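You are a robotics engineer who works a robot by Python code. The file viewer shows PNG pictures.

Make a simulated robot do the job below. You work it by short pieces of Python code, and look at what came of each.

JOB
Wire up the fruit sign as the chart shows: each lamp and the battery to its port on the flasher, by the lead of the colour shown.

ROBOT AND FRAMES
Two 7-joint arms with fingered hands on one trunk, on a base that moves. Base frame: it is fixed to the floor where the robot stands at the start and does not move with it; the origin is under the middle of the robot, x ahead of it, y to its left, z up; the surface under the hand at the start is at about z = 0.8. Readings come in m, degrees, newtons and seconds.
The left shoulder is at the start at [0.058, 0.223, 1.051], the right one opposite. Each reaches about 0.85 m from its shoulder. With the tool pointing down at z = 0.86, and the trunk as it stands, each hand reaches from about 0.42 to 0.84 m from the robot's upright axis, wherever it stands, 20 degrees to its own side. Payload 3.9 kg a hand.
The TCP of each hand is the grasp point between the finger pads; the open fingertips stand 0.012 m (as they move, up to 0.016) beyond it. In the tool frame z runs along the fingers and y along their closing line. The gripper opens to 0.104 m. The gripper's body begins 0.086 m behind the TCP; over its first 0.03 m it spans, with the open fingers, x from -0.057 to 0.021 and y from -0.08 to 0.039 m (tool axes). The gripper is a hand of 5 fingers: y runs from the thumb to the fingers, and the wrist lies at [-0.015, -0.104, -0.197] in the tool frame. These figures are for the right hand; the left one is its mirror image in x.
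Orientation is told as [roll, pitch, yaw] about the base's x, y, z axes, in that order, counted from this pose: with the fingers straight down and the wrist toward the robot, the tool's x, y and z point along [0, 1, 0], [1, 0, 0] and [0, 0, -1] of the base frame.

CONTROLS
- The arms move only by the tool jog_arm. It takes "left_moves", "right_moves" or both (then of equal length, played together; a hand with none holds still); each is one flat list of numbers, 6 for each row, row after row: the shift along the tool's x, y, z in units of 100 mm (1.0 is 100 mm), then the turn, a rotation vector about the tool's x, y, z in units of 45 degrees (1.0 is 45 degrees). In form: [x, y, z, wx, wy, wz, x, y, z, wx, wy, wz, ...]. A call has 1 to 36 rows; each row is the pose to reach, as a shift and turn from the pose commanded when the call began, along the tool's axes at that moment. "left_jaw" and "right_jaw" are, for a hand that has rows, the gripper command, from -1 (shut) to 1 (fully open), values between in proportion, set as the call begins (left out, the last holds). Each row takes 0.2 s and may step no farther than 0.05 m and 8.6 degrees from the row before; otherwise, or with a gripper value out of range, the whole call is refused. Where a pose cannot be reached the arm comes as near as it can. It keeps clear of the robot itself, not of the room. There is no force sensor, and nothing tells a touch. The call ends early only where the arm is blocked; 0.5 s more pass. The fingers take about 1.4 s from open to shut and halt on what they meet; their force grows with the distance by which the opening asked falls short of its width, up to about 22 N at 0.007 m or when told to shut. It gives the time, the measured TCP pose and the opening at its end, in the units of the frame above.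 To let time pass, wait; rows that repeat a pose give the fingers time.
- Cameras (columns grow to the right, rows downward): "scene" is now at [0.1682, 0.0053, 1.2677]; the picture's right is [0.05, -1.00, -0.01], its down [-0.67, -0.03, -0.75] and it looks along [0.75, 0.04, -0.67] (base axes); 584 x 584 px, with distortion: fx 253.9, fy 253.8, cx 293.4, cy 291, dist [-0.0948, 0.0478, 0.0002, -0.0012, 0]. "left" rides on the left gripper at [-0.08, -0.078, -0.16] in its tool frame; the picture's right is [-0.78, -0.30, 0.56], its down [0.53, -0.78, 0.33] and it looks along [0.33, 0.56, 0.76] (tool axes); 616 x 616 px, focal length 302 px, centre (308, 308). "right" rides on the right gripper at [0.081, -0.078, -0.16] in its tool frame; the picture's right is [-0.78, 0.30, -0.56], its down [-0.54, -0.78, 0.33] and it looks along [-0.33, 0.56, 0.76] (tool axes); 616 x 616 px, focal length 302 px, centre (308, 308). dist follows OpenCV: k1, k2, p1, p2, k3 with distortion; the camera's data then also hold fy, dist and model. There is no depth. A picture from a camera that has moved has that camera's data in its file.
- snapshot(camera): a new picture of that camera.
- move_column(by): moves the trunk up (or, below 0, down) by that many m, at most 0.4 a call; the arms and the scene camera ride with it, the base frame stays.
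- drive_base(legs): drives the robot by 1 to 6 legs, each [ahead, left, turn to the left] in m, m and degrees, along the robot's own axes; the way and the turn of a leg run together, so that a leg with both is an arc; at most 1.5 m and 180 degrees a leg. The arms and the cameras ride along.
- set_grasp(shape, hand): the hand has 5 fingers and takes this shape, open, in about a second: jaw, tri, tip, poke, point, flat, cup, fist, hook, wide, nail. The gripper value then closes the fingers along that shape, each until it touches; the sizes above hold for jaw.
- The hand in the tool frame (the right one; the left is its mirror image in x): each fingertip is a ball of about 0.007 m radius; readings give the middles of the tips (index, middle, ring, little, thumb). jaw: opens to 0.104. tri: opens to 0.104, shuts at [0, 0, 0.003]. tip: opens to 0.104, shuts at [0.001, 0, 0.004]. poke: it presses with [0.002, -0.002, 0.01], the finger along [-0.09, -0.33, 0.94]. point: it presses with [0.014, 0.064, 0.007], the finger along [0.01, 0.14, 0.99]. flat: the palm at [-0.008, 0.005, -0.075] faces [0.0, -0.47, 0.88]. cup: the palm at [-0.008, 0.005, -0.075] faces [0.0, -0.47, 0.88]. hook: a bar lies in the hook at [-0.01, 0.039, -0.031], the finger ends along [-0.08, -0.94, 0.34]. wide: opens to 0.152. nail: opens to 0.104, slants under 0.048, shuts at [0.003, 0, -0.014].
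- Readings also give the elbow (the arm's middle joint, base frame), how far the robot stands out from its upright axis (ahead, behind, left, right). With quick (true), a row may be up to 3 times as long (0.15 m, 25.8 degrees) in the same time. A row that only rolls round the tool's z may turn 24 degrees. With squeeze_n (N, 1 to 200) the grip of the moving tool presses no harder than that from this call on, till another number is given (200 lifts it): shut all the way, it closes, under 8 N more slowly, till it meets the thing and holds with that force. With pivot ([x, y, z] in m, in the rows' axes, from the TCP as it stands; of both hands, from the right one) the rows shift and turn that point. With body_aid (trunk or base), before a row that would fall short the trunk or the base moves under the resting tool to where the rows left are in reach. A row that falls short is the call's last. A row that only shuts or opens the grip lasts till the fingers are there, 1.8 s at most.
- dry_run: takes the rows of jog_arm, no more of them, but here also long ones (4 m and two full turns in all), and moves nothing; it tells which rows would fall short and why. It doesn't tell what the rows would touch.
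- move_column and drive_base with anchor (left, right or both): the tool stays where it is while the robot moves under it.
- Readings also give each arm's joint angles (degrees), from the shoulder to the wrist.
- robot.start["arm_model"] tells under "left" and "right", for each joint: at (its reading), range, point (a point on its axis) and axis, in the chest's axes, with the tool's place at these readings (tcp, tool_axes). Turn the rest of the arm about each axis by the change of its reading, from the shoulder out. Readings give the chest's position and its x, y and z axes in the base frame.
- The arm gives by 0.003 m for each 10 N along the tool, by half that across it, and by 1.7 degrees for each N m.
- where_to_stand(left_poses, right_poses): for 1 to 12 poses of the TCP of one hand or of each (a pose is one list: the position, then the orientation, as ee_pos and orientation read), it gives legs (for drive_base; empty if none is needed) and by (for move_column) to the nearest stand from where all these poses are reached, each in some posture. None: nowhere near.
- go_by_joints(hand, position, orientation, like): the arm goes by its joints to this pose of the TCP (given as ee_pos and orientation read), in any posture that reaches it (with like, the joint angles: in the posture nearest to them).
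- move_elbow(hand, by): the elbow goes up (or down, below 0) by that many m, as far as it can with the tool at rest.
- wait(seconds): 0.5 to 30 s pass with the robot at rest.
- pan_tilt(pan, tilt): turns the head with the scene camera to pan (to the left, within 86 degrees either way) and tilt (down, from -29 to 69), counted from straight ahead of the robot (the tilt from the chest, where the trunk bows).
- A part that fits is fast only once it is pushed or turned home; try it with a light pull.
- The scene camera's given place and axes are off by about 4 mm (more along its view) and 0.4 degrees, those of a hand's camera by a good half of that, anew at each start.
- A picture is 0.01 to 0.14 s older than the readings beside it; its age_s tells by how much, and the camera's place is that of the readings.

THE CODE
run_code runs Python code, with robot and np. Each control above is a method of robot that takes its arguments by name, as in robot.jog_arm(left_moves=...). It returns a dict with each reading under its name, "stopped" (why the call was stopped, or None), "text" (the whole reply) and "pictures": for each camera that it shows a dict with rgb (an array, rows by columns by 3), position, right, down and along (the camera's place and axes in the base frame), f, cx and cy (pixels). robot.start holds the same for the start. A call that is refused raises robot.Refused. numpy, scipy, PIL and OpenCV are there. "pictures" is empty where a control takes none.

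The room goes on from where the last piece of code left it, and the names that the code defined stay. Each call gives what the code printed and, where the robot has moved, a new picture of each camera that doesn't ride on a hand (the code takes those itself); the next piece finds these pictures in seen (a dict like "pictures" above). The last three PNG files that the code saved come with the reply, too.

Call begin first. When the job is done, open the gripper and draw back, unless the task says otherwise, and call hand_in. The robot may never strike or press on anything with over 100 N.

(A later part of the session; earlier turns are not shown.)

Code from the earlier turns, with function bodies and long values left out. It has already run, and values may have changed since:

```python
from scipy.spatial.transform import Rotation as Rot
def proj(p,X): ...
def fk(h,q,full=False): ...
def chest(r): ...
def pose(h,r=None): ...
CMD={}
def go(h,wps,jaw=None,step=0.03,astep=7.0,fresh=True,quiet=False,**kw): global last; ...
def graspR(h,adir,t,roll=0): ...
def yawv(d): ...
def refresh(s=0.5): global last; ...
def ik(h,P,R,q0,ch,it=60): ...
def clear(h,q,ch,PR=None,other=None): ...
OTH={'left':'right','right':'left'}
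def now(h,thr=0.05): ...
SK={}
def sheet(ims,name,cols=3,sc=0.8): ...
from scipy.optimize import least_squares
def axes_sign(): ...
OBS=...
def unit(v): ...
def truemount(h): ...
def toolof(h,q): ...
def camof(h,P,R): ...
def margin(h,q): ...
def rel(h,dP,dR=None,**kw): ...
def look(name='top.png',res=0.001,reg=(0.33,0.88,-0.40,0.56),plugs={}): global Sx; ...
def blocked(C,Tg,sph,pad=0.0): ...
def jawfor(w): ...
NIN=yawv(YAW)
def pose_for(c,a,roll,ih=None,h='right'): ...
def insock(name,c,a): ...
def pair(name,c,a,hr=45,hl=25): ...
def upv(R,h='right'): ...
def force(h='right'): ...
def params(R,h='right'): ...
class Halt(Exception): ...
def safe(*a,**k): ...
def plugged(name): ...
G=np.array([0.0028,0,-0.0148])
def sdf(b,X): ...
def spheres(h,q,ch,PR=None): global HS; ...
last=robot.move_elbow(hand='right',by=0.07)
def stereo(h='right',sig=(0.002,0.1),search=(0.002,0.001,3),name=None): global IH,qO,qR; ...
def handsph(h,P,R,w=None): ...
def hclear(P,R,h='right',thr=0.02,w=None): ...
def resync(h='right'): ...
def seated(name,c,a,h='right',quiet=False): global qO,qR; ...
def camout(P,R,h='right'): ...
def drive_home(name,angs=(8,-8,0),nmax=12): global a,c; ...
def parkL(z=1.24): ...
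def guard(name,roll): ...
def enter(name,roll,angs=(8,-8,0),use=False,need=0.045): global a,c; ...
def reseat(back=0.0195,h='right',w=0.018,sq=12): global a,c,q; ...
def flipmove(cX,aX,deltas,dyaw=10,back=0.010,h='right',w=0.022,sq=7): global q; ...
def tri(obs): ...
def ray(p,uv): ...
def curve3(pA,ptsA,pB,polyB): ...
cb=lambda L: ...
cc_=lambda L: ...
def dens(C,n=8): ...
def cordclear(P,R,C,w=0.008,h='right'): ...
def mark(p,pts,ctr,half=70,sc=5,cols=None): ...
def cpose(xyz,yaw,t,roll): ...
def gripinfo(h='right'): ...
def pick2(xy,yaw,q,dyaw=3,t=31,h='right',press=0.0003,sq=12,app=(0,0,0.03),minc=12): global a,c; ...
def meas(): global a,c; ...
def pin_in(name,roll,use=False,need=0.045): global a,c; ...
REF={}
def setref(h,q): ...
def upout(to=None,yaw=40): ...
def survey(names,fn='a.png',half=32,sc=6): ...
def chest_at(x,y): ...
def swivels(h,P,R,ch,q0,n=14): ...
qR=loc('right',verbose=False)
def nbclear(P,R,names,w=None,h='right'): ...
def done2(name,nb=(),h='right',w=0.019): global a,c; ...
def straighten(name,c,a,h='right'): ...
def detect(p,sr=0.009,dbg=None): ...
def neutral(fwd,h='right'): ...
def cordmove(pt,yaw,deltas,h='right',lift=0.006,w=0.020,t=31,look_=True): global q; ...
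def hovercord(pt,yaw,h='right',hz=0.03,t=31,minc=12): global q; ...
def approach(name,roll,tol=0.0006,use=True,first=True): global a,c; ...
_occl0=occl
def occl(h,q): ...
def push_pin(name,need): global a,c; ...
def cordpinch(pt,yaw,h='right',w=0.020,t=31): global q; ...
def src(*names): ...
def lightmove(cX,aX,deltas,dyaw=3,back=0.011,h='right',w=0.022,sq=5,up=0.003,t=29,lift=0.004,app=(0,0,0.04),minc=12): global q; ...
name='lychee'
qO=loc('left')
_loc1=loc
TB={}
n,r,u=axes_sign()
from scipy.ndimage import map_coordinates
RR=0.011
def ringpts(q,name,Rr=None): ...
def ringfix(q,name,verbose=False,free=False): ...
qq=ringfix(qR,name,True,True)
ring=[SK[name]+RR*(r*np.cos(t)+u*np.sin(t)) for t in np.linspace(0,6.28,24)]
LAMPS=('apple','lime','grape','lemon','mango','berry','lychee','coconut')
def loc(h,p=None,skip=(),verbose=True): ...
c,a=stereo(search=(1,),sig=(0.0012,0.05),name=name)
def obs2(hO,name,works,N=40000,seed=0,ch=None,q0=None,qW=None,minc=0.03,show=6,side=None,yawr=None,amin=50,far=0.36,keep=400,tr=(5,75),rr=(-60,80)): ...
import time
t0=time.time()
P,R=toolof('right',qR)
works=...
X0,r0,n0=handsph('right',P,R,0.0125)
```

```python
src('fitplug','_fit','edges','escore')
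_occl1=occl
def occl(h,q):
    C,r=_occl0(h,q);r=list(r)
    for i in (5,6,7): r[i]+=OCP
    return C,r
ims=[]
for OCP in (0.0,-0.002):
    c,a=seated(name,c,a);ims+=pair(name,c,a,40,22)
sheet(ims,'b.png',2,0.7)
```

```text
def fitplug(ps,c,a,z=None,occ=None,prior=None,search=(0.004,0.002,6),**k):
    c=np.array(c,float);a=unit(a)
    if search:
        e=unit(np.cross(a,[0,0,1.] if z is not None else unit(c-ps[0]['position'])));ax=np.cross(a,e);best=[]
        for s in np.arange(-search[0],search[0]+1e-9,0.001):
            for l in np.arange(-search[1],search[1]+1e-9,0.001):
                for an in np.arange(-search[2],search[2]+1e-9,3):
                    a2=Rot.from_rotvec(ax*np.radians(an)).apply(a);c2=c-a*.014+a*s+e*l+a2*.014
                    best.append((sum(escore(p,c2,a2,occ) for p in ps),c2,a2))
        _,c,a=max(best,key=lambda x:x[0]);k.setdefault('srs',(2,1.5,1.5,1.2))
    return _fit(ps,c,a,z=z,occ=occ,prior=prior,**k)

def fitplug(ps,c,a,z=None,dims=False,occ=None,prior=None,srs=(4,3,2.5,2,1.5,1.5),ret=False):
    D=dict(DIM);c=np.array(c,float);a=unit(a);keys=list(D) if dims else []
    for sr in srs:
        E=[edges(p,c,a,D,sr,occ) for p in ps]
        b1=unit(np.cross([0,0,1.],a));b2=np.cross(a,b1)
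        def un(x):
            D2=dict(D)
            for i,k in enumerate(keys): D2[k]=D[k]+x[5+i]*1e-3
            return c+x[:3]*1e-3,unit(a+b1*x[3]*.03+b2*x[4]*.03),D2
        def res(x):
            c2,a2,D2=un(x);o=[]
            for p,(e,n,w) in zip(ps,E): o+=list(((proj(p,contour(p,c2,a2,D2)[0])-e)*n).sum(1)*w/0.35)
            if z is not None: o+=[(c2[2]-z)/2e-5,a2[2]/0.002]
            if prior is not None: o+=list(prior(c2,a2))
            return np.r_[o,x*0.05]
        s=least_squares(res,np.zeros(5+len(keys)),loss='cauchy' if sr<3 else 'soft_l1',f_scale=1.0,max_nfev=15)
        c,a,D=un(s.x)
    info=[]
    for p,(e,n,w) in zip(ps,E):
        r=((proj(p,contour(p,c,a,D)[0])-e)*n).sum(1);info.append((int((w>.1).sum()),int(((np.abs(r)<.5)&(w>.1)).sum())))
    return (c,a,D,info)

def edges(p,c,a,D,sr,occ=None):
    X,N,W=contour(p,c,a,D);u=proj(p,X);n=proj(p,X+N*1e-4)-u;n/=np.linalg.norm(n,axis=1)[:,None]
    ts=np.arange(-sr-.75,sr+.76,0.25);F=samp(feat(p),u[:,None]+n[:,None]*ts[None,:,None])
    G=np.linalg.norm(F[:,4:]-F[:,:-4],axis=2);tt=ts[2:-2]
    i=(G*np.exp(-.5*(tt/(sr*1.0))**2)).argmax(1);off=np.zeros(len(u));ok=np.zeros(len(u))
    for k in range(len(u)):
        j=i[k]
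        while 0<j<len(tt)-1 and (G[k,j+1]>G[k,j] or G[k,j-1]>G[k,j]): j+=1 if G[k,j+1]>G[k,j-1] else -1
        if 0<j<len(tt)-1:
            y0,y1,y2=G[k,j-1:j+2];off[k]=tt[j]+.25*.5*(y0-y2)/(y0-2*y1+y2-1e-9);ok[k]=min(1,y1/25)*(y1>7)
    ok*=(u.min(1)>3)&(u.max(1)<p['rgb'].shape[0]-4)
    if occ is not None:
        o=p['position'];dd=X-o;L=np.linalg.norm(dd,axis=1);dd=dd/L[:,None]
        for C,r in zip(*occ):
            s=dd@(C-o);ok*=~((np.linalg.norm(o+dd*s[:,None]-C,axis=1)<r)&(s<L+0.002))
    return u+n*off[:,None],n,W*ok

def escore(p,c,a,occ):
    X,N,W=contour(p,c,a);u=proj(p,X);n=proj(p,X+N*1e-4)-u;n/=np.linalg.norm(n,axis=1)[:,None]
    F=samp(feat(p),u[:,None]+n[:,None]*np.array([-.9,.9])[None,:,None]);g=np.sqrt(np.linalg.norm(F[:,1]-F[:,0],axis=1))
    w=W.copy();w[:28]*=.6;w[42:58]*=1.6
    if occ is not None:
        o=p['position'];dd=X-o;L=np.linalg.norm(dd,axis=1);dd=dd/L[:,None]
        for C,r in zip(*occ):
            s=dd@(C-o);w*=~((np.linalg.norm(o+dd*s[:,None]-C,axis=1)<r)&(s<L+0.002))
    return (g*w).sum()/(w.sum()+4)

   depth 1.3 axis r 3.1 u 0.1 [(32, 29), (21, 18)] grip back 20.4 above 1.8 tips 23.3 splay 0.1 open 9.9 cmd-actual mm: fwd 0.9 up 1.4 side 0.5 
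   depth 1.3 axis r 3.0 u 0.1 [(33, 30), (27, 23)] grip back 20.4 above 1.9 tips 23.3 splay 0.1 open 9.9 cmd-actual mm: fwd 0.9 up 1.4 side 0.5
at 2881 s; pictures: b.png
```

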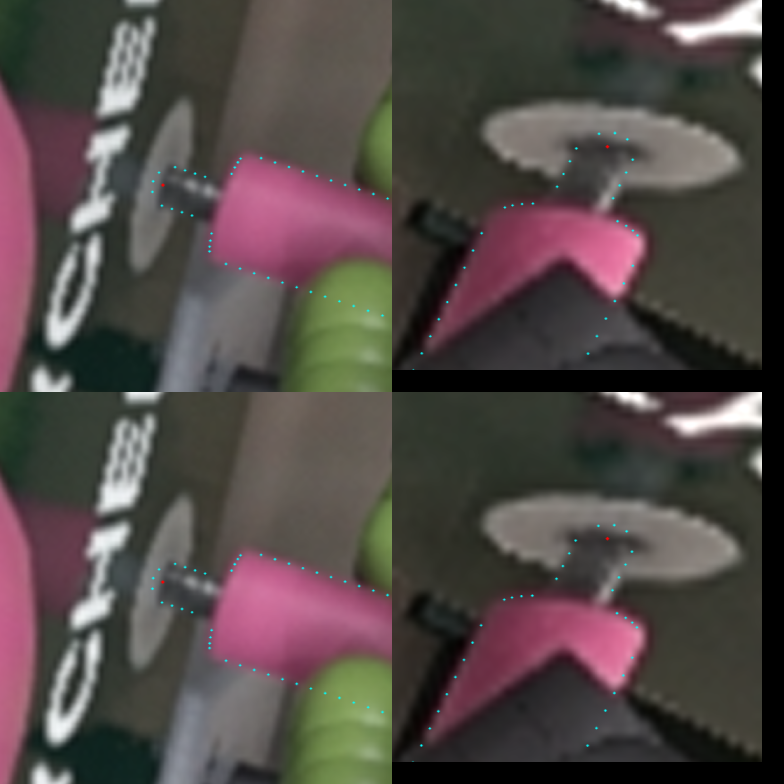

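```python
OCP=-0.001
c,a=straighten(name,c,a);c,a=seated(name,c,a)
rel('right',[0,0,0],squeeze_n=11,quiet=True);refresh(.5)
try: drive_home(name,(6,-7,0),nmax=4)
except Halt as e: print('HALT',e)
sheet(pair(name,c,a,40,22),'b.png',2,0.8)
```

```text
depth 1.6 axis r 0.0 u -1.3 [(33, 29), (29, 25)] grip back 20.6 above 3.6 tips 25.1 splay -0.3 open 9.8 cmd-actual mm: fwd 0.4 up -0.2 side 1.0 
   depth 2.4 axis r -1.6 u -0.4 [(35, 28), (28, 27)] grip back 18.3 above 2.4 tips 23.2 splay -0.5 open 9.5 cmd-actual mm: fwd 0.6 up 0.4 side -0.1 
   depth 3.2 axis r 0.6 u 0.0 [(29, 24), (25, 22)] grip back 16.7 above 2.7 tips 23.1 splay 0.0 open 9.3 cmd-actual mm: fwd 0.6 up 0.2 side 0.4 
   depth 3.7 axis r -0.6 u 0.5 [(29, 24), (23, 20)] grip back 15.3 above 2.6 tips 23.1 splay 0.0 open 9.3 cmd-actual mm: fwd 1.1 up 0.4 side -0.0 
   depth 4.4 axis r 1.0 u 0.1 [(29, 24), (22, 21)] grip back 15.0 above 2.5 tips 23.1 splay 0.0 open 9.1 cmd-actual mm: fwd 2.0 up 1.0 side 0.2 
HALT homing not finished
at 2898 s; pictures: scene, b.png
```

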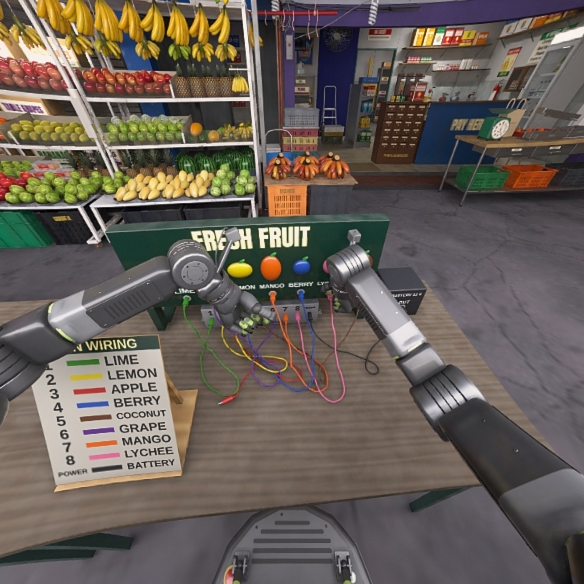

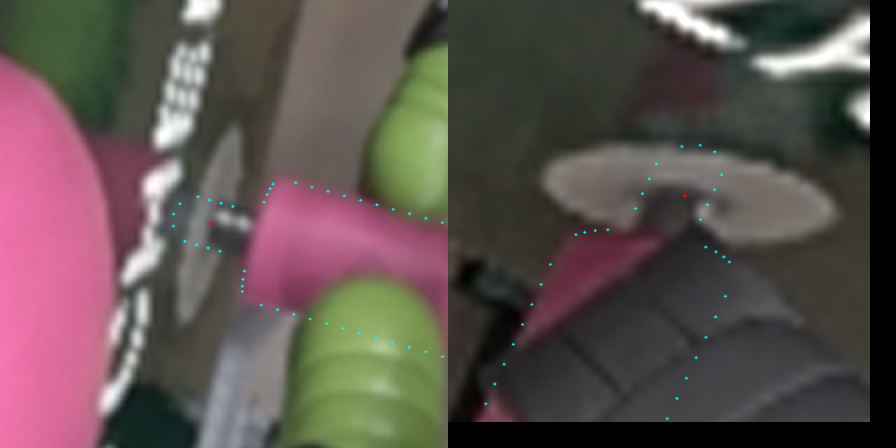

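```python
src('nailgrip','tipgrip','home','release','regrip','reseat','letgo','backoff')
P,R=toolof('right',qR)
for d in (0,0.003,0.006,0.009): print(d,hclear(P+NIN*d,R,thr=0.025),nbclear(P+NIN*d,R,['coconut']),camout(P+NIN*d,R))
print(OBS['sign'],OBS['lamps'],camof('right',P,R)['position'])
```

```text
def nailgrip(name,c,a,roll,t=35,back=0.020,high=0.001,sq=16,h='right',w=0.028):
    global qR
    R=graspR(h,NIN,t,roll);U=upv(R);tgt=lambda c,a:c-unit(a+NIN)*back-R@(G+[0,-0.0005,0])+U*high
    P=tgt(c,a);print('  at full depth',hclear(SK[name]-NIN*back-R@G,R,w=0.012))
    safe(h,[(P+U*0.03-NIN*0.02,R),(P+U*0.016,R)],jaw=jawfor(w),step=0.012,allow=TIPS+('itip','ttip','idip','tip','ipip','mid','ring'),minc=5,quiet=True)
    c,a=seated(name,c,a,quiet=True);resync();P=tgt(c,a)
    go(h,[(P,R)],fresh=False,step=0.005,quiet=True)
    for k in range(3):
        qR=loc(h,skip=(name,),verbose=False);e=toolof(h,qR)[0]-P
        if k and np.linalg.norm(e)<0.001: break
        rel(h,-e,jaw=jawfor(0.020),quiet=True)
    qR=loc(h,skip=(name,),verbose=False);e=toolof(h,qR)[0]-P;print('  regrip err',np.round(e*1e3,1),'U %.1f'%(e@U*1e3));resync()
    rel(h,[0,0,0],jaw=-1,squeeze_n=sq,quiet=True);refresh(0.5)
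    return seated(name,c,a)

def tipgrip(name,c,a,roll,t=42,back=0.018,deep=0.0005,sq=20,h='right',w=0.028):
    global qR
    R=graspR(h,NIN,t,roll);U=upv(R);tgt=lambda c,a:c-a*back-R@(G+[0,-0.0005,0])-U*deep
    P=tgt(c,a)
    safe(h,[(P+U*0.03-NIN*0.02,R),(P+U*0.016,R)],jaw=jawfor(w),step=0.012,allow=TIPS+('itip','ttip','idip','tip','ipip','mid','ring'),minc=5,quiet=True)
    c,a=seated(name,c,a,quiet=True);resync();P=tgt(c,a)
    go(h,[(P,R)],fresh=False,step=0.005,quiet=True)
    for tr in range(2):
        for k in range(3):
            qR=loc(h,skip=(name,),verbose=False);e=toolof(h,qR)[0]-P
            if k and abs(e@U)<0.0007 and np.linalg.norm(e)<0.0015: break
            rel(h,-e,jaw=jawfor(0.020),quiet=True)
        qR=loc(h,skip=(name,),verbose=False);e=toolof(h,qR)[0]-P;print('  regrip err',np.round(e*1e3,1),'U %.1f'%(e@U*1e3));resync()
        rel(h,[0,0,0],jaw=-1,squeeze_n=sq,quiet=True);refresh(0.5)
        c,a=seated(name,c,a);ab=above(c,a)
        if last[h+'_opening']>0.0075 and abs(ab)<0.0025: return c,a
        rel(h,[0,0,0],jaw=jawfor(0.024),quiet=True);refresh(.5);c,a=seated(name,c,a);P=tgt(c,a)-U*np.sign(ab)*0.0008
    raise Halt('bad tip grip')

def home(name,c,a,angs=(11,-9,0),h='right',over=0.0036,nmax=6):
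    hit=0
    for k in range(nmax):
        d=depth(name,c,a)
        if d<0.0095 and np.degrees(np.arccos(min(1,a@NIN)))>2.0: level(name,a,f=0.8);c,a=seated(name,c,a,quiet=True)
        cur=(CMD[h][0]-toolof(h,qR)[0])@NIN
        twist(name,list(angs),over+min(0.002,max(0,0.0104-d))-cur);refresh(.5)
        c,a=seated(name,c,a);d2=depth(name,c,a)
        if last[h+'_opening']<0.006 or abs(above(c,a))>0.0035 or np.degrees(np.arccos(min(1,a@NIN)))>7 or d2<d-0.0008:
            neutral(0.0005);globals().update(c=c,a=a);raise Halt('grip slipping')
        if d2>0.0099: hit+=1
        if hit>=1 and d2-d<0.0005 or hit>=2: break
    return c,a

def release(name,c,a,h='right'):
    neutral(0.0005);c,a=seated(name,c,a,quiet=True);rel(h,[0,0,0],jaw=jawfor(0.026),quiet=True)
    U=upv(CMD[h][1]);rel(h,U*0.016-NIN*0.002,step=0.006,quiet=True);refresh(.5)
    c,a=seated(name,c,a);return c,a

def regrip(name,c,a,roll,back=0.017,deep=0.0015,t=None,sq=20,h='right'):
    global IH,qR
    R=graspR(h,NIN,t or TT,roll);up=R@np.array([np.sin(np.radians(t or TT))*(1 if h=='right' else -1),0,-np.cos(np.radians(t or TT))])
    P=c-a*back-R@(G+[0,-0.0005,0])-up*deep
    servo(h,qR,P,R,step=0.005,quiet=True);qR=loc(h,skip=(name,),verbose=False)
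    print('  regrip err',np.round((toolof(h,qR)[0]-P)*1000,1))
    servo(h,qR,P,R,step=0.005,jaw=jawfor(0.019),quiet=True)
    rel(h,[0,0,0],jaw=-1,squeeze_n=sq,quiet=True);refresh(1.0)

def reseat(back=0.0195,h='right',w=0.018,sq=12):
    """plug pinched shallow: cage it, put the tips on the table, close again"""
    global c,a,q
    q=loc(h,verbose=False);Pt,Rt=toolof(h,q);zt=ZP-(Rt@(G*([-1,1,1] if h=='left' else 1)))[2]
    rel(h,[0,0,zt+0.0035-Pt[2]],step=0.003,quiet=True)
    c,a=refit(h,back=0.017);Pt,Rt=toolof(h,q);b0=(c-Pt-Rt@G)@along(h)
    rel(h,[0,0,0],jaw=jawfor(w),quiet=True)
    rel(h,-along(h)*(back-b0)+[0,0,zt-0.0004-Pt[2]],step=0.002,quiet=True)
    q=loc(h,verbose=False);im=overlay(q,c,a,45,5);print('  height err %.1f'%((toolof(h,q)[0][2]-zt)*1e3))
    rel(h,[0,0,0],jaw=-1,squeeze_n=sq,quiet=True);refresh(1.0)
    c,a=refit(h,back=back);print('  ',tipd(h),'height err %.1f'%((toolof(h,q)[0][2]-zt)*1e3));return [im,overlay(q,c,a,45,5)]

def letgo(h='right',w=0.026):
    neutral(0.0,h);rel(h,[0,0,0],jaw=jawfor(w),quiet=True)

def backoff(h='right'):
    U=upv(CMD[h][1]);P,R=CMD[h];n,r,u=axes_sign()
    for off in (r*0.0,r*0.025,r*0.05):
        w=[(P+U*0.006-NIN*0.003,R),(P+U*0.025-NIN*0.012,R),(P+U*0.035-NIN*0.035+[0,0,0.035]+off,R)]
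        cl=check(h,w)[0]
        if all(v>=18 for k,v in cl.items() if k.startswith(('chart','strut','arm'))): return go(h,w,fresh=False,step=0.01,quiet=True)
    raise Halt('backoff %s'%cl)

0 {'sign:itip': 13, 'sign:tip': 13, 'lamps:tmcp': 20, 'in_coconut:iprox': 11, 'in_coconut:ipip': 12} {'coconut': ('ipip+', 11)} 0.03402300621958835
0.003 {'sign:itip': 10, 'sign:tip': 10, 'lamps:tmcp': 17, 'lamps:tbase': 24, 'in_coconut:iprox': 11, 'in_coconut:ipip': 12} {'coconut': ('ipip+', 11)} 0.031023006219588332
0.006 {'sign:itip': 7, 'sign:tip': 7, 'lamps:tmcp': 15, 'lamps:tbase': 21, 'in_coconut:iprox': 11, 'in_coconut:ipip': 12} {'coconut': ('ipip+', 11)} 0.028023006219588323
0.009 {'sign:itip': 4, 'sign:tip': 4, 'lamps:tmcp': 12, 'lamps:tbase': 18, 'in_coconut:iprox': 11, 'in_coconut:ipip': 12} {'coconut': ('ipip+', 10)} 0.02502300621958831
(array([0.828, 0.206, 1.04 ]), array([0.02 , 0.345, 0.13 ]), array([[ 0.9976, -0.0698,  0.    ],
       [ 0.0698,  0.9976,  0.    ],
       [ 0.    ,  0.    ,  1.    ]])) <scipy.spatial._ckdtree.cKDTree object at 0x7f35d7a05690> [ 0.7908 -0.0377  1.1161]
at 2898 s; pictures: none, as the robot has not moved
```

```python
def camclear(P,R,h='right'):
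    X,r_,n_=handsph(h,P,R);m=np.array([k=='cam' for k in n_]);return {k:round(float((sdf(OBS[k],X[m])-0.002).min()*1e3)) for k in ('sign','lamps')}
P,R=toolof('right',qR)
for d in (0,0.003,0.006,0.009):
    print(d,[camclear(SK[name]+dR@(P+NIN*d-SK[name]),dR@R) for an in (6,0,-7) for dR in [Rot.from_rotvec(NIN*np.radians(an)).as_matrix()]])
if min(camclear(P+NIN*0.005,R).values())>5:
    try: drive_home(name,(6,-7,0),nmax=2)
    except Halt as e: print('HALT',e)
sheet(pair(name,c,a,40,22),'b.png',2,0.8)
```

```text
0 [{'sign': 20, 'lamps': 54}, {'sign': 20, 'lamps': 56}, {'sign': 20, 'lamps': 59}]
0.003 [{'sign': 17, 'lamps': 53}, {'sign': 17, 'lamps': 55}, {'sign': 17, 'lamps': 58}]
0.006 [{'sign': 14, 'lamps': 53}, {'sign': 14, 'lamps': 55}, {'sign': 14, 'lamps': 57}]
0.009 [{'sign': 11, 'lamps': 52}, {'sign': 11, 'lamps': 54}, {'sign': 11, 'lamps': 57}]
   depth 4.7 axis r -1.8 u -1.4 [(24, 19), (27, 23)] grip back 14.0 above 2.4 tips 22.3 splay -0.2 open 8.4 cmd-actual mm: fwd 1.2 up 1.4 side 0.1 
   depth 5.1 axis r 1.6 u -4.6 [(23, 20), (27, 25)] grip back 12.2 above 2.6 tips 22.7 splay -0.5 open 8.7 cmd-actual mm: fwd 0.8 up 1.1 side 0.7 
HALT homing stopped {'sign:itip': 9, 'sign:tip': 9, 'lamps:tmcp': 16, 'in_coconut:iprox': 11, 'in_coconut:ipip': 12}
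at 2905 s; pictures: scene, a.png, b.png
```

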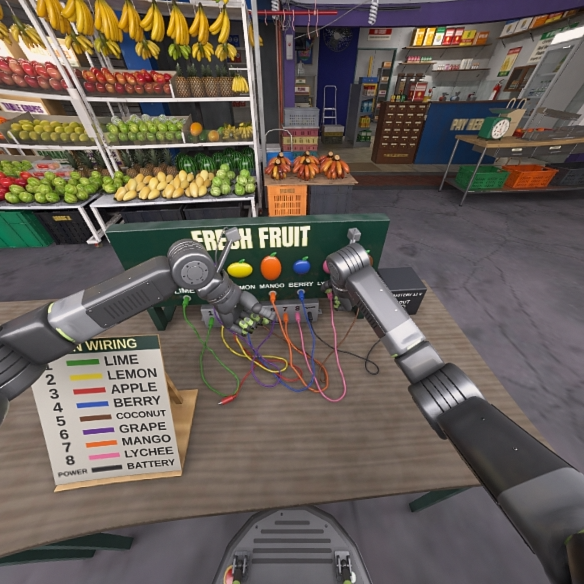

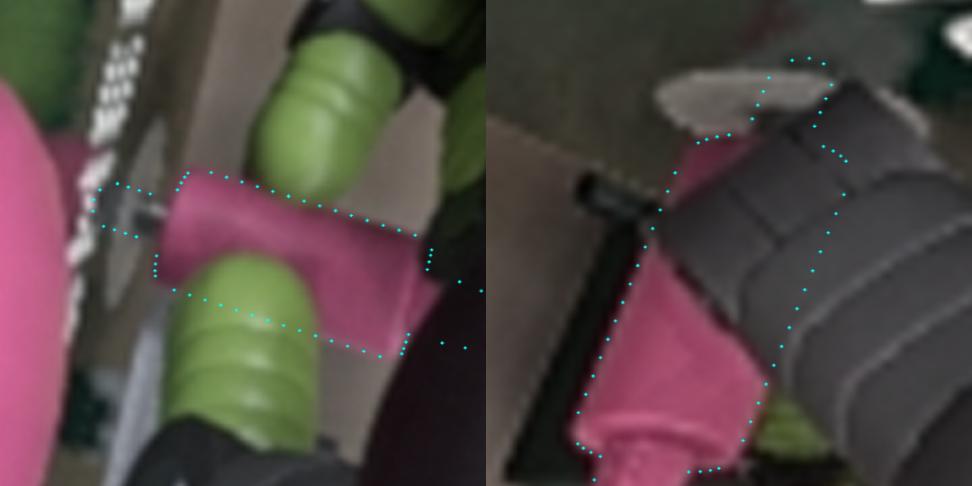

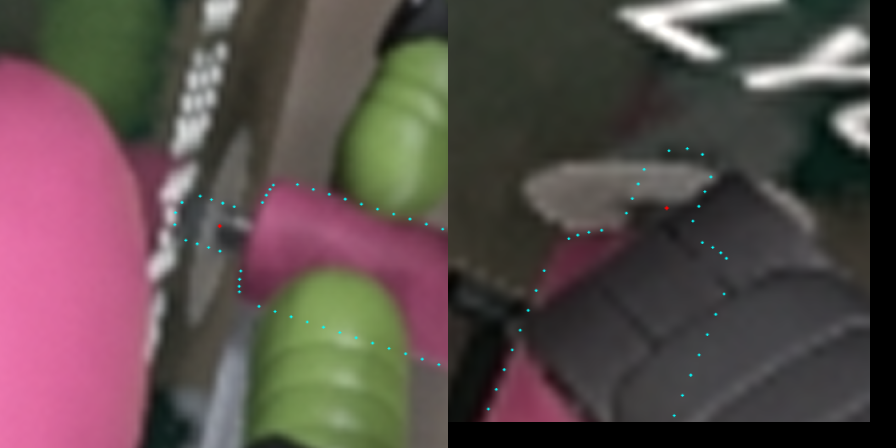

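```python
def regrip2(name,back=0.0205,high=0.0,sq=15,h='right'):
    global c,a,qR
    neutral(0.0,h);rel(h,[0,0,0],jaw=jawfor(0.020),quiet=True);refresh(.5)
    c,a=seated(name,c,a,h);resync(h);P0,R=CMD[h];U=upv(R);g=(G+[0,-0.0005,0])*([-1,1,1] if h=='left' else 1)
    P=c-unit(a+NIN)*back-R@g+U*high
    go(h,[(P,R)],fresh=False,step=0.004,quiet=True);refresh(.5)
    c,a=seated(name,c,a,h);P=c-unit(a+NIN)*back-R@g+U*high
    for k in range(3):
        qR=loc(h,skip=(name,),verbose=False);e=toolof(h,qR)[0]-P
        if np.linalg.norm(e)<0.0009: break
        rel(h,-e,quiet=True);refresh(.5)
    qR=loc(h,skip=(name,),verbose=False);e=toolof(h,qR)[0]-P;print('  regrip err',np.round(e*1e3,1),'U %.1f'%(e@U*1e3));resync(h)
    rel(h,[0,0,0],jaw=-1,squeeze_n=sq,quiet=True);refresh(0.5)
    c,a=seated(name,c,a,h)
regrip2(name)
sheet(pair(name,c,a,45,26),'b.png',2,0.8)
```

```text
depth 5.1 axis r 0.1 u -3.3 [(25, 24), (24, 22)] grip back 14.1 above 2.5 tips 35.2 splay 0.0 open 21.2 cmd-actual mm: fwd 1.1 up 0.8 side 0.8 
   depth 5.3 axis r 1.1 u 0.7 [(41, 39), (21, 12)] grip back 21.2 above -0.1 tips 35.2 splay 0.0 open 21.2 cmd-actual mm: fwd 0.1 up -0.3 side -0.1 
  regrip err [-0.2 -0.3  0.2] U 0.4
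   depth 5.1 axis r 3.5 u -1.2 [(33, 29), (22, 17)] grip back 20.2 above 0.4 tips 24.0 splay 0.2 open 8.0 cmd-actual mm: fwd 0.2 up -0.3 side -0.3
at 2911 s; pictures: scene, b.png
```

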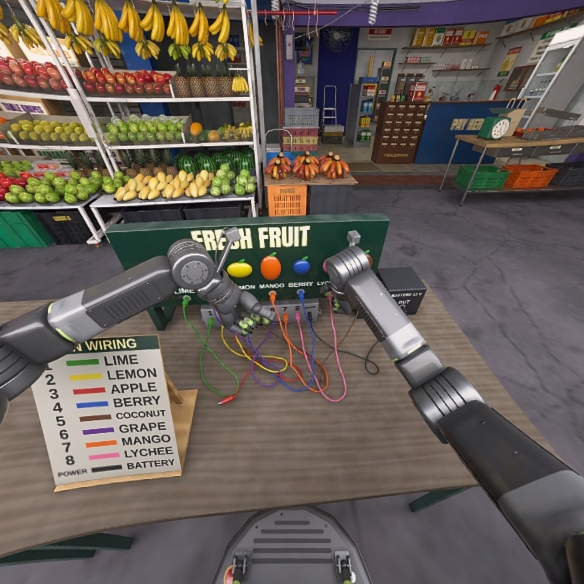

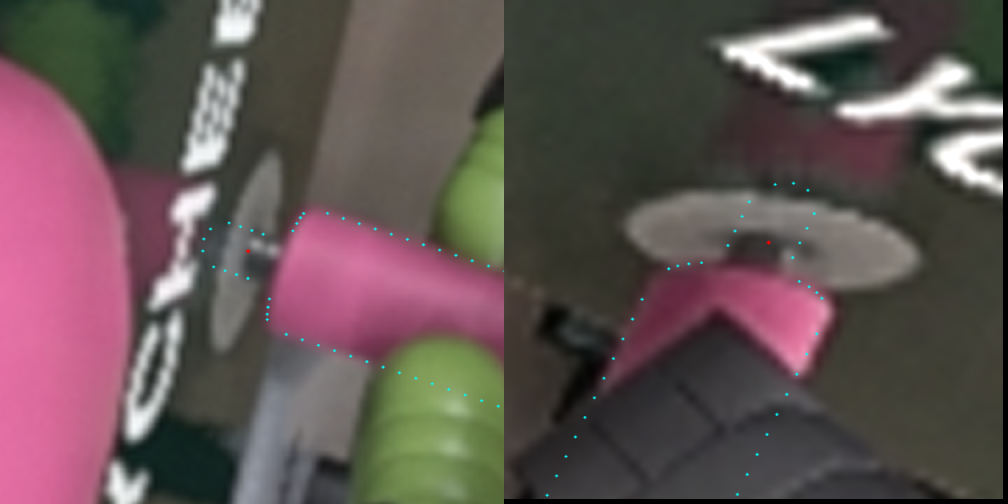

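```python
c,a=straighten(name,c,a)
try: drive_home(name,(6,-7,0),nmax=8)
except Halt as e: print('HALT',e)
sheet(pair(name,c,a,45,26),'b.png',2,0.8)
```

```text
depth 5.7 axis r 0.7 u -0.1 [(33, 29), (21, 15)] grip back 19.1 above -1.0 tips 23.2 splay 1.3 open 7.9 cmd-actual mm: fwd 0.8 up 1.2 side -0.5 
   depth 7.3 axis r 0.9 u -0.1 [(33, 30), (22, 16)] grip back 18.9 above -0.1 tips 23.3 splay 0.2 open 8.0 cmd-actual mm: fwd 1.1 up 0.6 side -0.2 
   depth 9.3 axis r 3.4 u -1.3 [(33, 28), (24, 21)] grip back 19.0 above -0.2 tips 23.6 splay 0.1 open 7.9 cmd-actual mm: fwd 1.3 up 0.9 side 0.3 
   depth 9.9 axis r 0.2 u 0.2 [(31, 25), (20, 15)] grip back 17.7 above -0.1 tips 23.1 splay 0.2 open 8.1 cmd-actual mm: fwd 1.2 up 0.7 side -0.0 
   depth 9.9 axis r 0.1 u 0.2 [(30, 23), (17, 13)] grip back 16.5 above -0.8 tips 23.1 splay 0.2 open 8.2 cmd-actual mm: fwd 1.9 up 1.5 side -0.3 
   depth 9.7 axis r 0.3 u -0.2 [(26, 24), (20, 19)] grip back 14.5 above -0.4 tips 23.7 splay -0.4 open 8.1 cmd-actual mm: fwd 1.6 up 1.2 side -0.0 
   depth 9.8 axis r -0.1 u -0.6 [(24, 21), (23, 22)] grip back 12.9 above 0.5 tips 22.6 splay -0.2 open 8.0 cmd-actual mm: fwd 1.8 up 0.9 side 0.5 
HALT homing stopped {'sign:itip': 5, 'sign:tip': 5, 'lamps:tmcp': 14, 'lamps:tbase': 19, 'in_coconut:imcp': 11, 'in_coconut:iprox': 11}
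at 2936 s; pictures: scene, a.png, b.png
```

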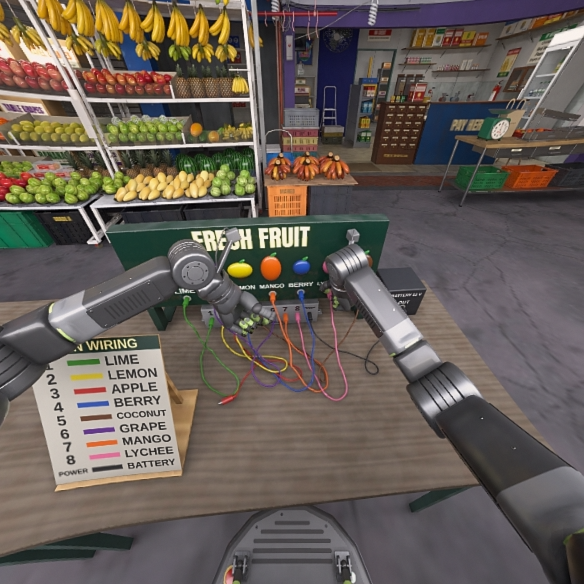

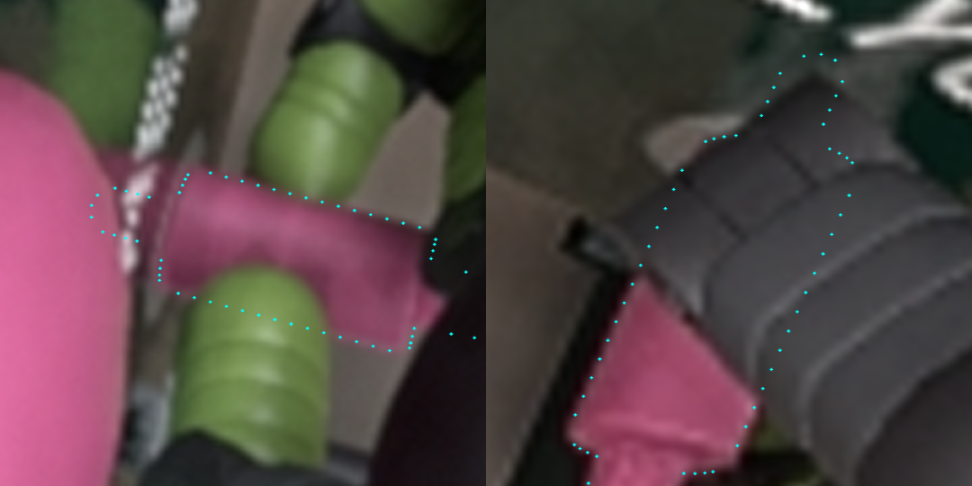

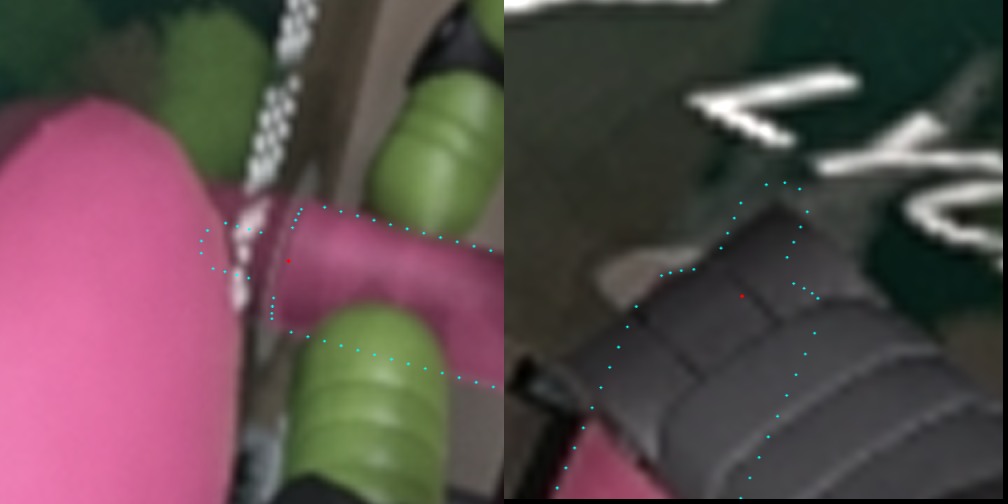

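```python
neutral(0.0);rel('right',[0,0,0],jaw=jawfor(0.019),quiet=True)
rel('right',-NIN*0.007,step=0.004,quiet=True);refresh(.5);c,a=seated(name,c,a);resync()
try: done2(name,('coconut','berry'))
except Halt as e: print('HALT',e)
```

```text
depth 9.9 axis r 1.3 u 1.0 [(39, 34), (20, 14)] grip back 18.7 above -1.5 tips 35.3 splay 0.3 open 20.8 cmd-actual mm: fwd -1.3 up 2.1 side 0.9 
  way out 0.3 7
   depth 9.7 axis r 0.8 u 0.6 [(40, 35), (49, 41)] grip back 33.6 above 22.6 tips 35.3 splay 0.3 open 20.8 cmd-actual mm: fwd 0.0 up -2.6 side -0.1 
HALT not flush
at 2942 s; pictures: scene, a.png
```

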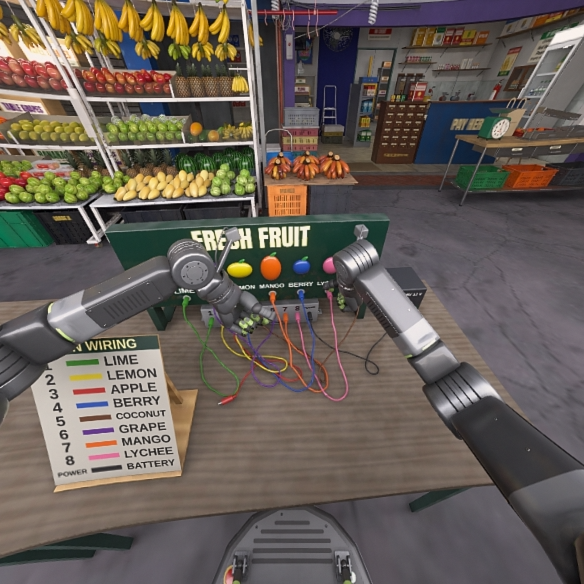

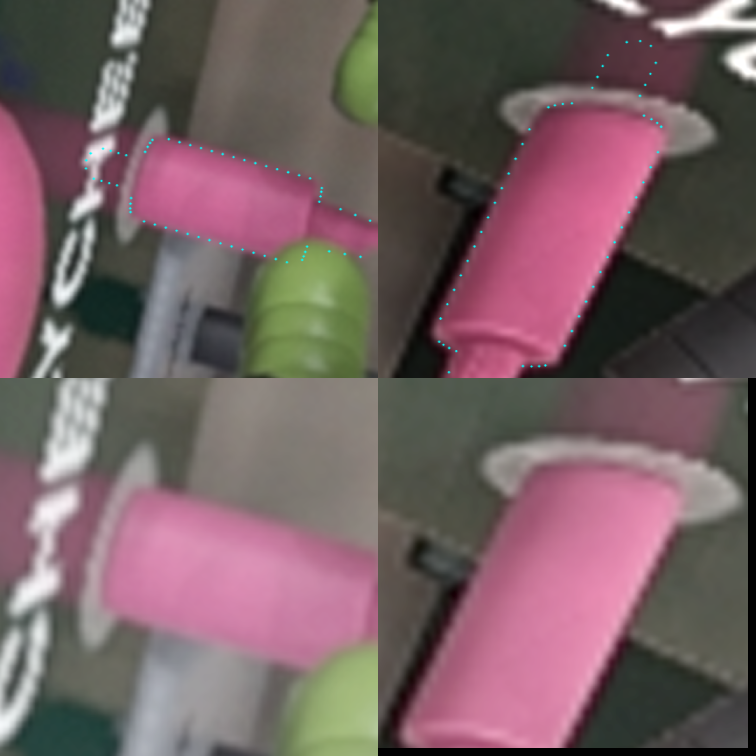

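```python
TB.clear();plugged('lychee')
P,R=CMD['right'];n,r,u=axes_sign()
safe('right',[(P-n*0.012+u*0.01,R),(P-n*0.02+u*0.025-r*0.02,R)],fresh=False,step=0.012,minc=3,jaw=jawfor(0.028));refresh(.5)
survey(['lychee','berry','coconut','mango'])
```

```text
clearance {'lamps:tip': 32, 'in_coconut:ipip': 18, 'in_lychee:itip': 17}
right at [0.7736 0.0129 0.9718] err mm [ 0.8 -1.5  4.3] deg 0.1 open 0.0271 q [52.6, 11.7, -37.1, 86.9, 21.4, -103.6, 141.6]
lychee 9.8 r 0.7 u 1.1 0 175
berry 10.0 r 0.8 u 0.6 0 176
coconut 9.6 r 1.2 u -0.5 0 175
mango 9.6 r 0.3 u 2.8 0 176
at 2944 s; pictures: scene, a.png
```

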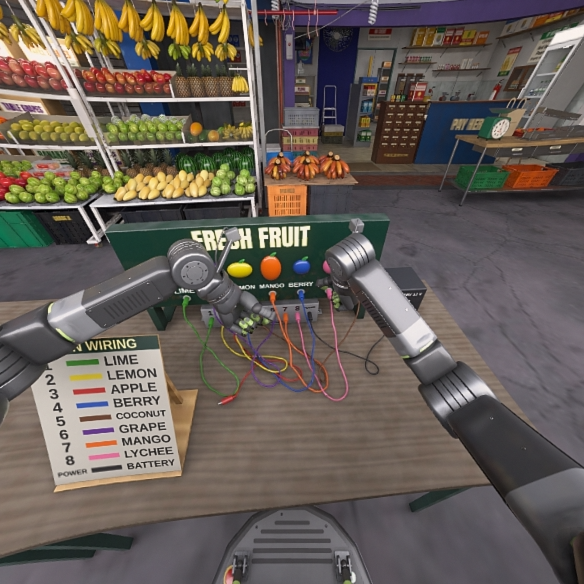

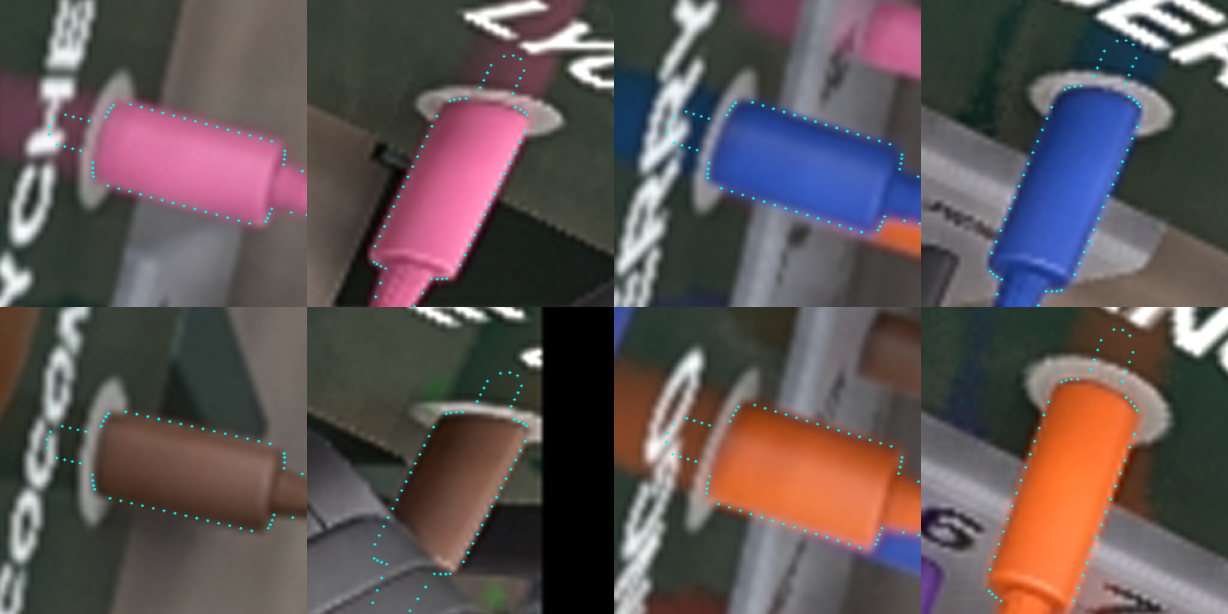

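```python
P,R=CMD['right']
safe('right',[(P-n*0.04+u*0.02,R),(np.array([0.64,-0.12,1.0]),graspR('right',yawv(20),32,36))],fresh=False,step=0.02)
parkL();REF.clear();print(now('left'),now('right'),last['robot x, y, heading'],pose('left')[0],params(pose('left')[1],'left'))
look(res=0.0006,reg=(0.40,0.86,-0.1,0.6))
```

```text
right at [ 0.6401 -0.1246  1.0023] err mm [ 0.1 -4.6  2.3] deg 0.1 open 0.0271 q [40.3, 47.8, -27.0, 119.2, 53.1, -100.2, 130.1]
left at [0.6113 0.2652 1.242 ] err mm [0.8 2.8 2. ] deg 0.4 open 0.0288 q [81.8, 48.9, -46.1, 87.3, 119.5, -95.0, 87.0]
{} {} [0.1705, 0.1124, -0.6] [0.6113 0.2652 1.242 ] [-100.7   65.8  -52.1]
at 2950 s; pictures: scene, top.png
```

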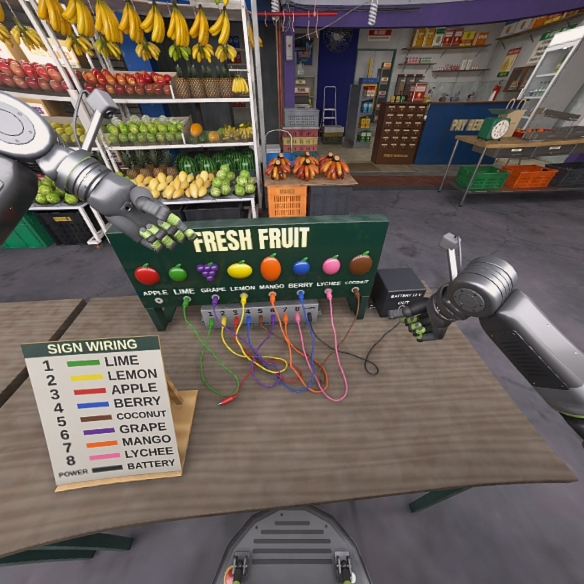

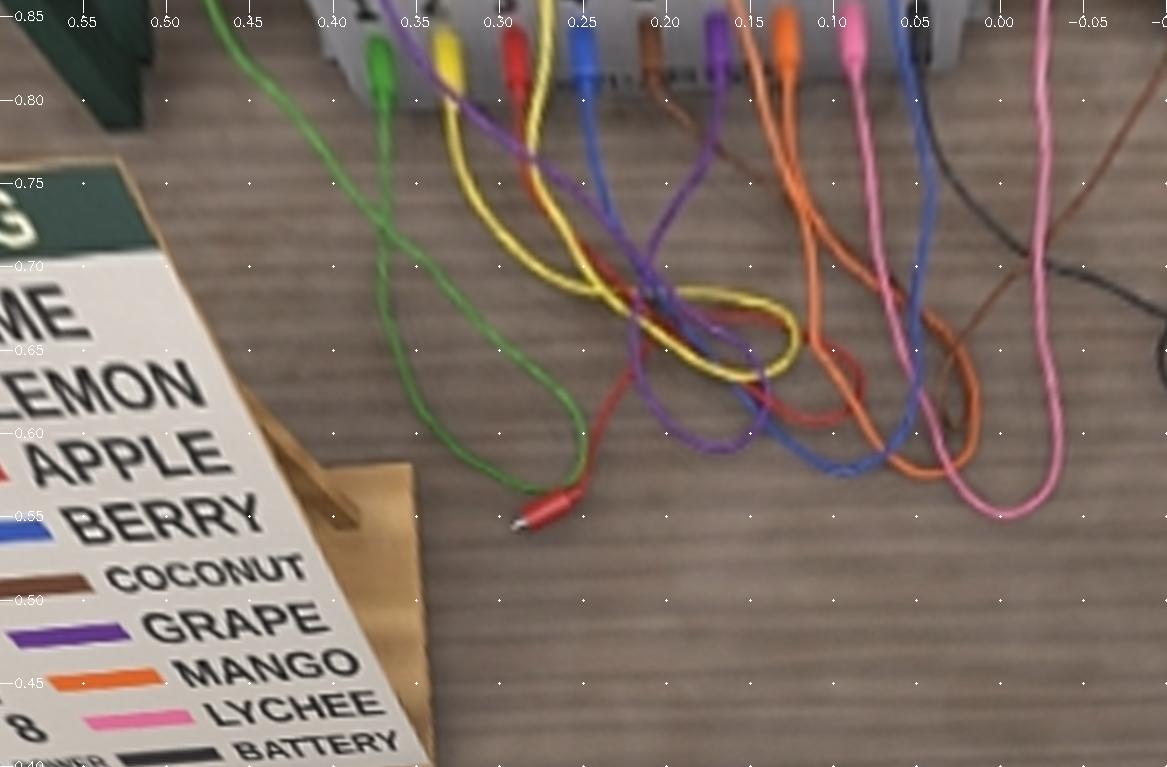

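```python
print(chest(last),{k:(np.round(OBS[k][0],3).tolist(),np.round(OBS[k][1],3).tolist()) for k in ('chart','strut','cbase','strut2','legL','table')});print(OBS['chart'][2])
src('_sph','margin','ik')
name='apple';ihR=(np.array([0.0195,-0.001,-0.001]),np.array([0.848,0,0.53]));ihL=(ihR[0]*[-1,1,1],ihR[1]*[-1,1,1])
def best_swivel(h,P,R,ch,q0):
    o=[]
    for k,qq in swivels(h,P,R,ch,np.array(q0,float),n=9):
        cl={kk:v for kk,v in clear(h,qq,ch,(P,R)).items() if kk[0] in('chart','strut','strut2')}
        kk,v=min(cl.items(),key=lambda kv:kv[1][0]);mg=margin(h,qq);p,Rr=fk(h,qq)[:2]
        if mg>2: o.append((round(v[0]*1e3),kk[0]+':'+v[1],k,round(mg),np.round(qq).tolist()))
    return max(o) if o else None
for bx,by in ((0.2,0.47),(0.2,0.38),(0.12,0.47),(0.2,0.28)):
    ch=chest_at(bx,by)
    for ro in (10,22,32,42):
        P,R=pose_for(SK[name]-NIN*0.005,NIN,ro,ihR);print('R',bx,by,ro,best_swivel('right',P,R,ch,[47,4,-27,76,8,-96,130]),nbclear(P,R,['lime'],0.012))
```

```text
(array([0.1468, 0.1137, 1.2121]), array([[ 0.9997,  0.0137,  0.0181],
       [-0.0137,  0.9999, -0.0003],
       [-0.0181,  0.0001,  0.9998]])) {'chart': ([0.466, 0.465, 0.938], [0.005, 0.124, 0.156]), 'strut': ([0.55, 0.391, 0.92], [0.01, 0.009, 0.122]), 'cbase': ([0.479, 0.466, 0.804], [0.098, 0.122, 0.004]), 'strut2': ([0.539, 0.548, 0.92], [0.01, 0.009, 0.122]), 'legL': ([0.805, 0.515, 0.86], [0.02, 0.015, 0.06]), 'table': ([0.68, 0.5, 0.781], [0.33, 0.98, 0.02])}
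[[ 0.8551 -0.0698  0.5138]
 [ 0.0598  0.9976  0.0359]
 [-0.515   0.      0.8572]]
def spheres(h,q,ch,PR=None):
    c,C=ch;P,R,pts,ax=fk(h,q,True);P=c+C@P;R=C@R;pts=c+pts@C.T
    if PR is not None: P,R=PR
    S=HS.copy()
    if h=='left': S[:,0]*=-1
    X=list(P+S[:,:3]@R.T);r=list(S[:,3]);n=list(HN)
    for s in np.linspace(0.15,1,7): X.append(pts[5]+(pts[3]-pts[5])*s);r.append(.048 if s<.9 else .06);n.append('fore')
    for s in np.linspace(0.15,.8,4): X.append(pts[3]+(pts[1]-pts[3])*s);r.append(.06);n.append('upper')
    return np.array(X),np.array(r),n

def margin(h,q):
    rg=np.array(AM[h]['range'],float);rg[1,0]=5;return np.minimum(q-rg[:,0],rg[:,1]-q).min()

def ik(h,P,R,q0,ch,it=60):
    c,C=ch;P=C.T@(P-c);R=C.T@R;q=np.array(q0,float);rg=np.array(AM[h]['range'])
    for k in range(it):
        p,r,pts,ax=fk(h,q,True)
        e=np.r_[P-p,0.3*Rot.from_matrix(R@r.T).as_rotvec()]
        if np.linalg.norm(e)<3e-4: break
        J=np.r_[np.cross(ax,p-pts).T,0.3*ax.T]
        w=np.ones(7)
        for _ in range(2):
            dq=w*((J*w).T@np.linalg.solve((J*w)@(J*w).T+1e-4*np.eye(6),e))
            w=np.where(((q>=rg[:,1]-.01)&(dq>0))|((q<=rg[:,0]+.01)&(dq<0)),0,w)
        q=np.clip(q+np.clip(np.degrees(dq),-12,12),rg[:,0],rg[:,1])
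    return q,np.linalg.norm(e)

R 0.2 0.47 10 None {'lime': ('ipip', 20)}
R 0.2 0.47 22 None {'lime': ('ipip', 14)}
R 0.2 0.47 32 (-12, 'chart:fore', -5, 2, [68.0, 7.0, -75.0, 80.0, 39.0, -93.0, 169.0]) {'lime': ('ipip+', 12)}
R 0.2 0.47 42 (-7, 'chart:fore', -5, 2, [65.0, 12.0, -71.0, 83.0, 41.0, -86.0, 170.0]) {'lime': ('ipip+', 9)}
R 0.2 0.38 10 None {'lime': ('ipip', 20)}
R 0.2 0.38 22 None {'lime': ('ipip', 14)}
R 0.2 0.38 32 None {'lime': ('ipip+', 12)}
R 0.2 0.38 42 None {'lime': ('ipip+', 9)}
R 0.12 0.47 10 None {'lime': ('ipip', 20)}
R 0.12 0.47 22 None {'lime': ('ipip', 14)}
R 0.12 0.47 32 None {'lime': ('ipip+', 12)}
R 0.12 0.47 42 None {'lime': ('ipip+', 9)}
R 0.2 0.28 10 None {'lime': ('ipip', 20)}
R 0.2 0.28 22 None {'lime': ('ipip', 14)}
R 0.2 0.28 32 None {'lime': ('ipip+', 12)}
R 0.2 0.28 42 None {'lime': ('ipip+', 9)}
at 2950 s; pictures: none, as the robot has not moved
```

```python
qL0=[40,20,-25,90,30,-90,130]
for bx,by in ((0.2,0.47),(0.12,0.47),(0.2,0.38),(0.12,0.38),(0.2,0.28),(0.12,0.28),(0.2,0.18)):
    ch=chest_at(bx,by)
    for ro in (-20,-35,-50,-65,-80):
        P,R=pose_for(SK[name]-NIN*0.005,NIN,ro,ihL,'left');print('L',bx,by,ro,best_swivel('left',P,R,ch,qL0),hclear(P,R,'left',w=0.012) if bx==0.2 and by==0.47 else '')
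```

```text
L 0.2 0.47 -20 None {'sign:itip': 18, 'sign:ttip': 20}
L 0.2 0.47 -35 (-18, 'chart:fore', -2, 4, [55.0, 9.0, -56.0, 85.0, 24.0, -102.0, 165.0]) {'sign:itip': 18, 'sign:ttip': 20, 'legL:itip': 19, 'legL:idip': 20}
L 0.2 0.47 -50 (-11, 'chart:fore', -2, 7, [48.0, 12.0, -47.0, 91.0, 27.0, -93.0, 165.0]) {'sign:itip': 18, 'sign:ttip': 20, 'legL:itip': 18, 'legL:idip': 20}
L 0.2 0.47 -65 (12, 'chart:fore', -3, 2, [46.0, 19.0, -47.0, 94.0, 38.0, -78.0, 170.0]) {'sign:itip': 18, 'sign:ttip': 20, 'legL:itip': 17, 'legL:idip': 20}
L 0.2 0.47 -80 (32, 'chart:fore', -3, 6, [38.0, 21.0, -40.0, 95.0, 45.0, -65.0, 166.0]) {'sign:itip': 18, 'sign:ttip': 20, 'legL:itip': 17, 'legL:idip': 20}
L 0.12 0.47 -20 None 
L 0.12 0.47 -35 (-2, 'chart:fore', -4, 2, [73.0, 7.0, -76.0, 61.0, 45.0, -83.0, 167.0]) 
L 0.12 0.47 -50 (-3, 'chart:fore', -4, 4, [68.0, 13.0, -68.0, 68.0, 47.0, -74.0, 168.0]) 
L 0.12 0.47 -65 (11, 'chart:fore', -5, 2, [67.0, 20.0, -70.0, 72.0, 58.0, -59.0, 170.0]) 
L 0.12 0.47 -80 (32, 'chart:fore', -7, 2, [71.0, 26.0, -84.0, 73.0, 76.0, -37.0, 170.0]) 
L 0.2 0.38 -20 (-20, 'chart:fore', -3, 7, [63.0, 20.0, -69.0, 89.0, 31.0, -106.0, 165.0]) 
L 0.2 0.38 -35 (-21, 'chart:fore', -3, 6, [57.0, 25.0, -59.0, 94.0, 34.0, -97.0, 166.0]) 
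L 0.2 0.38 -50 (-5, 'chart:fore', -4, 2, [55.0, 32.0, -58.0, 97.0, 44.0, -83.0, 170.0]) 
L 0.2 0.38 -65 (6, 'chart:fore', -4, 5, [48.0, 35.0, -50.0, 98.0, 50.0, -71.0, 167.0]) 
L 0.2 0.38 -80 (32, 'chart:fore', -6, 3, [53.0, 44.0, -63.0, 97.0, 66.0, -46.0, 169.0]) 
L 0.12 0.38 -20 (23, 'chart:fore', -6, 4, [85.0, 14.0, -99.0, 65.0, 56.0, -83.0, 168.0]) 
L 0.12 0.38 -35 (19, 'chart:fore', -6, 2, [81.0, 22.0, -92.0, 71.0, 58.0, -74.0, 170.0]) 
L 0.12 0.38 -50 (7, 'chart:fore', -6, 4, [75.0, 28.0, -82.0, 75.0, 61.0, -65.0, 168.0]) 
L 0.12 0.38 -65 (22, 'chart:fore', -9, 3, [86.0, 33.0, -105.0, 76.0, 83.0, -39.0, 169.0]) 
L 0.12 0.38 -80 (26, 'chart:fore', -9, 17, [79.0, 37.0, -98.0, 75.0, 97.0, -29.0, 155.0]) 
L 0.2 0.28 -20 (4, 'chart:fore', -5, 3, [74.0, 37.0, -84.0, 96.0, 44.0, -93.0, 169.0]) 
L 0.2 0.28 -35 (-6, 'chart:fore', -5, 6, [65.0, 43.0, -72.0, 98.0, 47.0, -84.0, 166.0]) 
L 0.2 0.28 -50 (12, 'chart:fore', -7, 2, [72.0, 51.0, -83.0, 99.0, 61.0, -64.0, 170.0]) 
L 0.2 0.28 -65 (18, 'chart:fore', -9, 5, [80.0, 55.0, -96.0, 97.0, 75.0, -42.0, 167.0]) 
L 0.2 0.28 -80 (22, 'chart:fore', -9, 21, [71.0, 58.0, -89.0, 94.0, 94.0, -32.0, 151.0]) 
L 0.12 0.28 -20 (38, 'chart:fore', -8, 3, [95.0, 25.0, -117.0, 73.0, 67.0, -70.0, 169.0]) 
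L 0.12 0.28 -35 (40, 'chart:fore', -9, 4, [96.0, 32.0, -116.0, 76.0, 74.0, -57.0, 168.0]) 
L 0.12 0.28 -50 (28, 'chart:fore', -9, 10, [91.0, 39.0, -109.0, 77.0, 80.0, -48.0, 162.0]) 
L 0.12 0.28 -65 (10, 'chart:fore', -9, 21, [85.0, 44.0, -102.0, 75.0, 93.0, -40.0, 151.0]) 
L 0.12 0.28 -80 (7, 'chart:fore', -9, 39, [76.0, 46.0, -93.0, 71.0, 112.0, -34.0, 133.0]) 
L 0.2 0.18 -20 (32, 'chart:fore', -8, 4, [90.0, 50.0, -107.0, 97.0, 54.0, -76.0, 168.0]) 
L 0.2 0.18 -35 (34, 'chart:fore', -9, 7, [91.0, 56.0, -107.0, 97.0, 63.0, -62.0, 165.0]) 
L 0.2 0.18 -50 (21, 'chart:fore', -9, 15, [84.0, 61.0, -98.0, 94.0, 73.0, -52.0, 157.0]) 
L 0.2 0.18 -65 (5, 'chart:fore', -9, 29, [76.0, 64.0, -92.0, 90.0, 91.0, -42.0, 143.0]) 
L 0.2 0.18 -80 (-2, 'chart:fore', -9, 48, [66.0, 65.0, -83.0, 84.0, 115.0, -38.0, 124.0])
at 2950 s; pictures: none, as the robot has not moved
```

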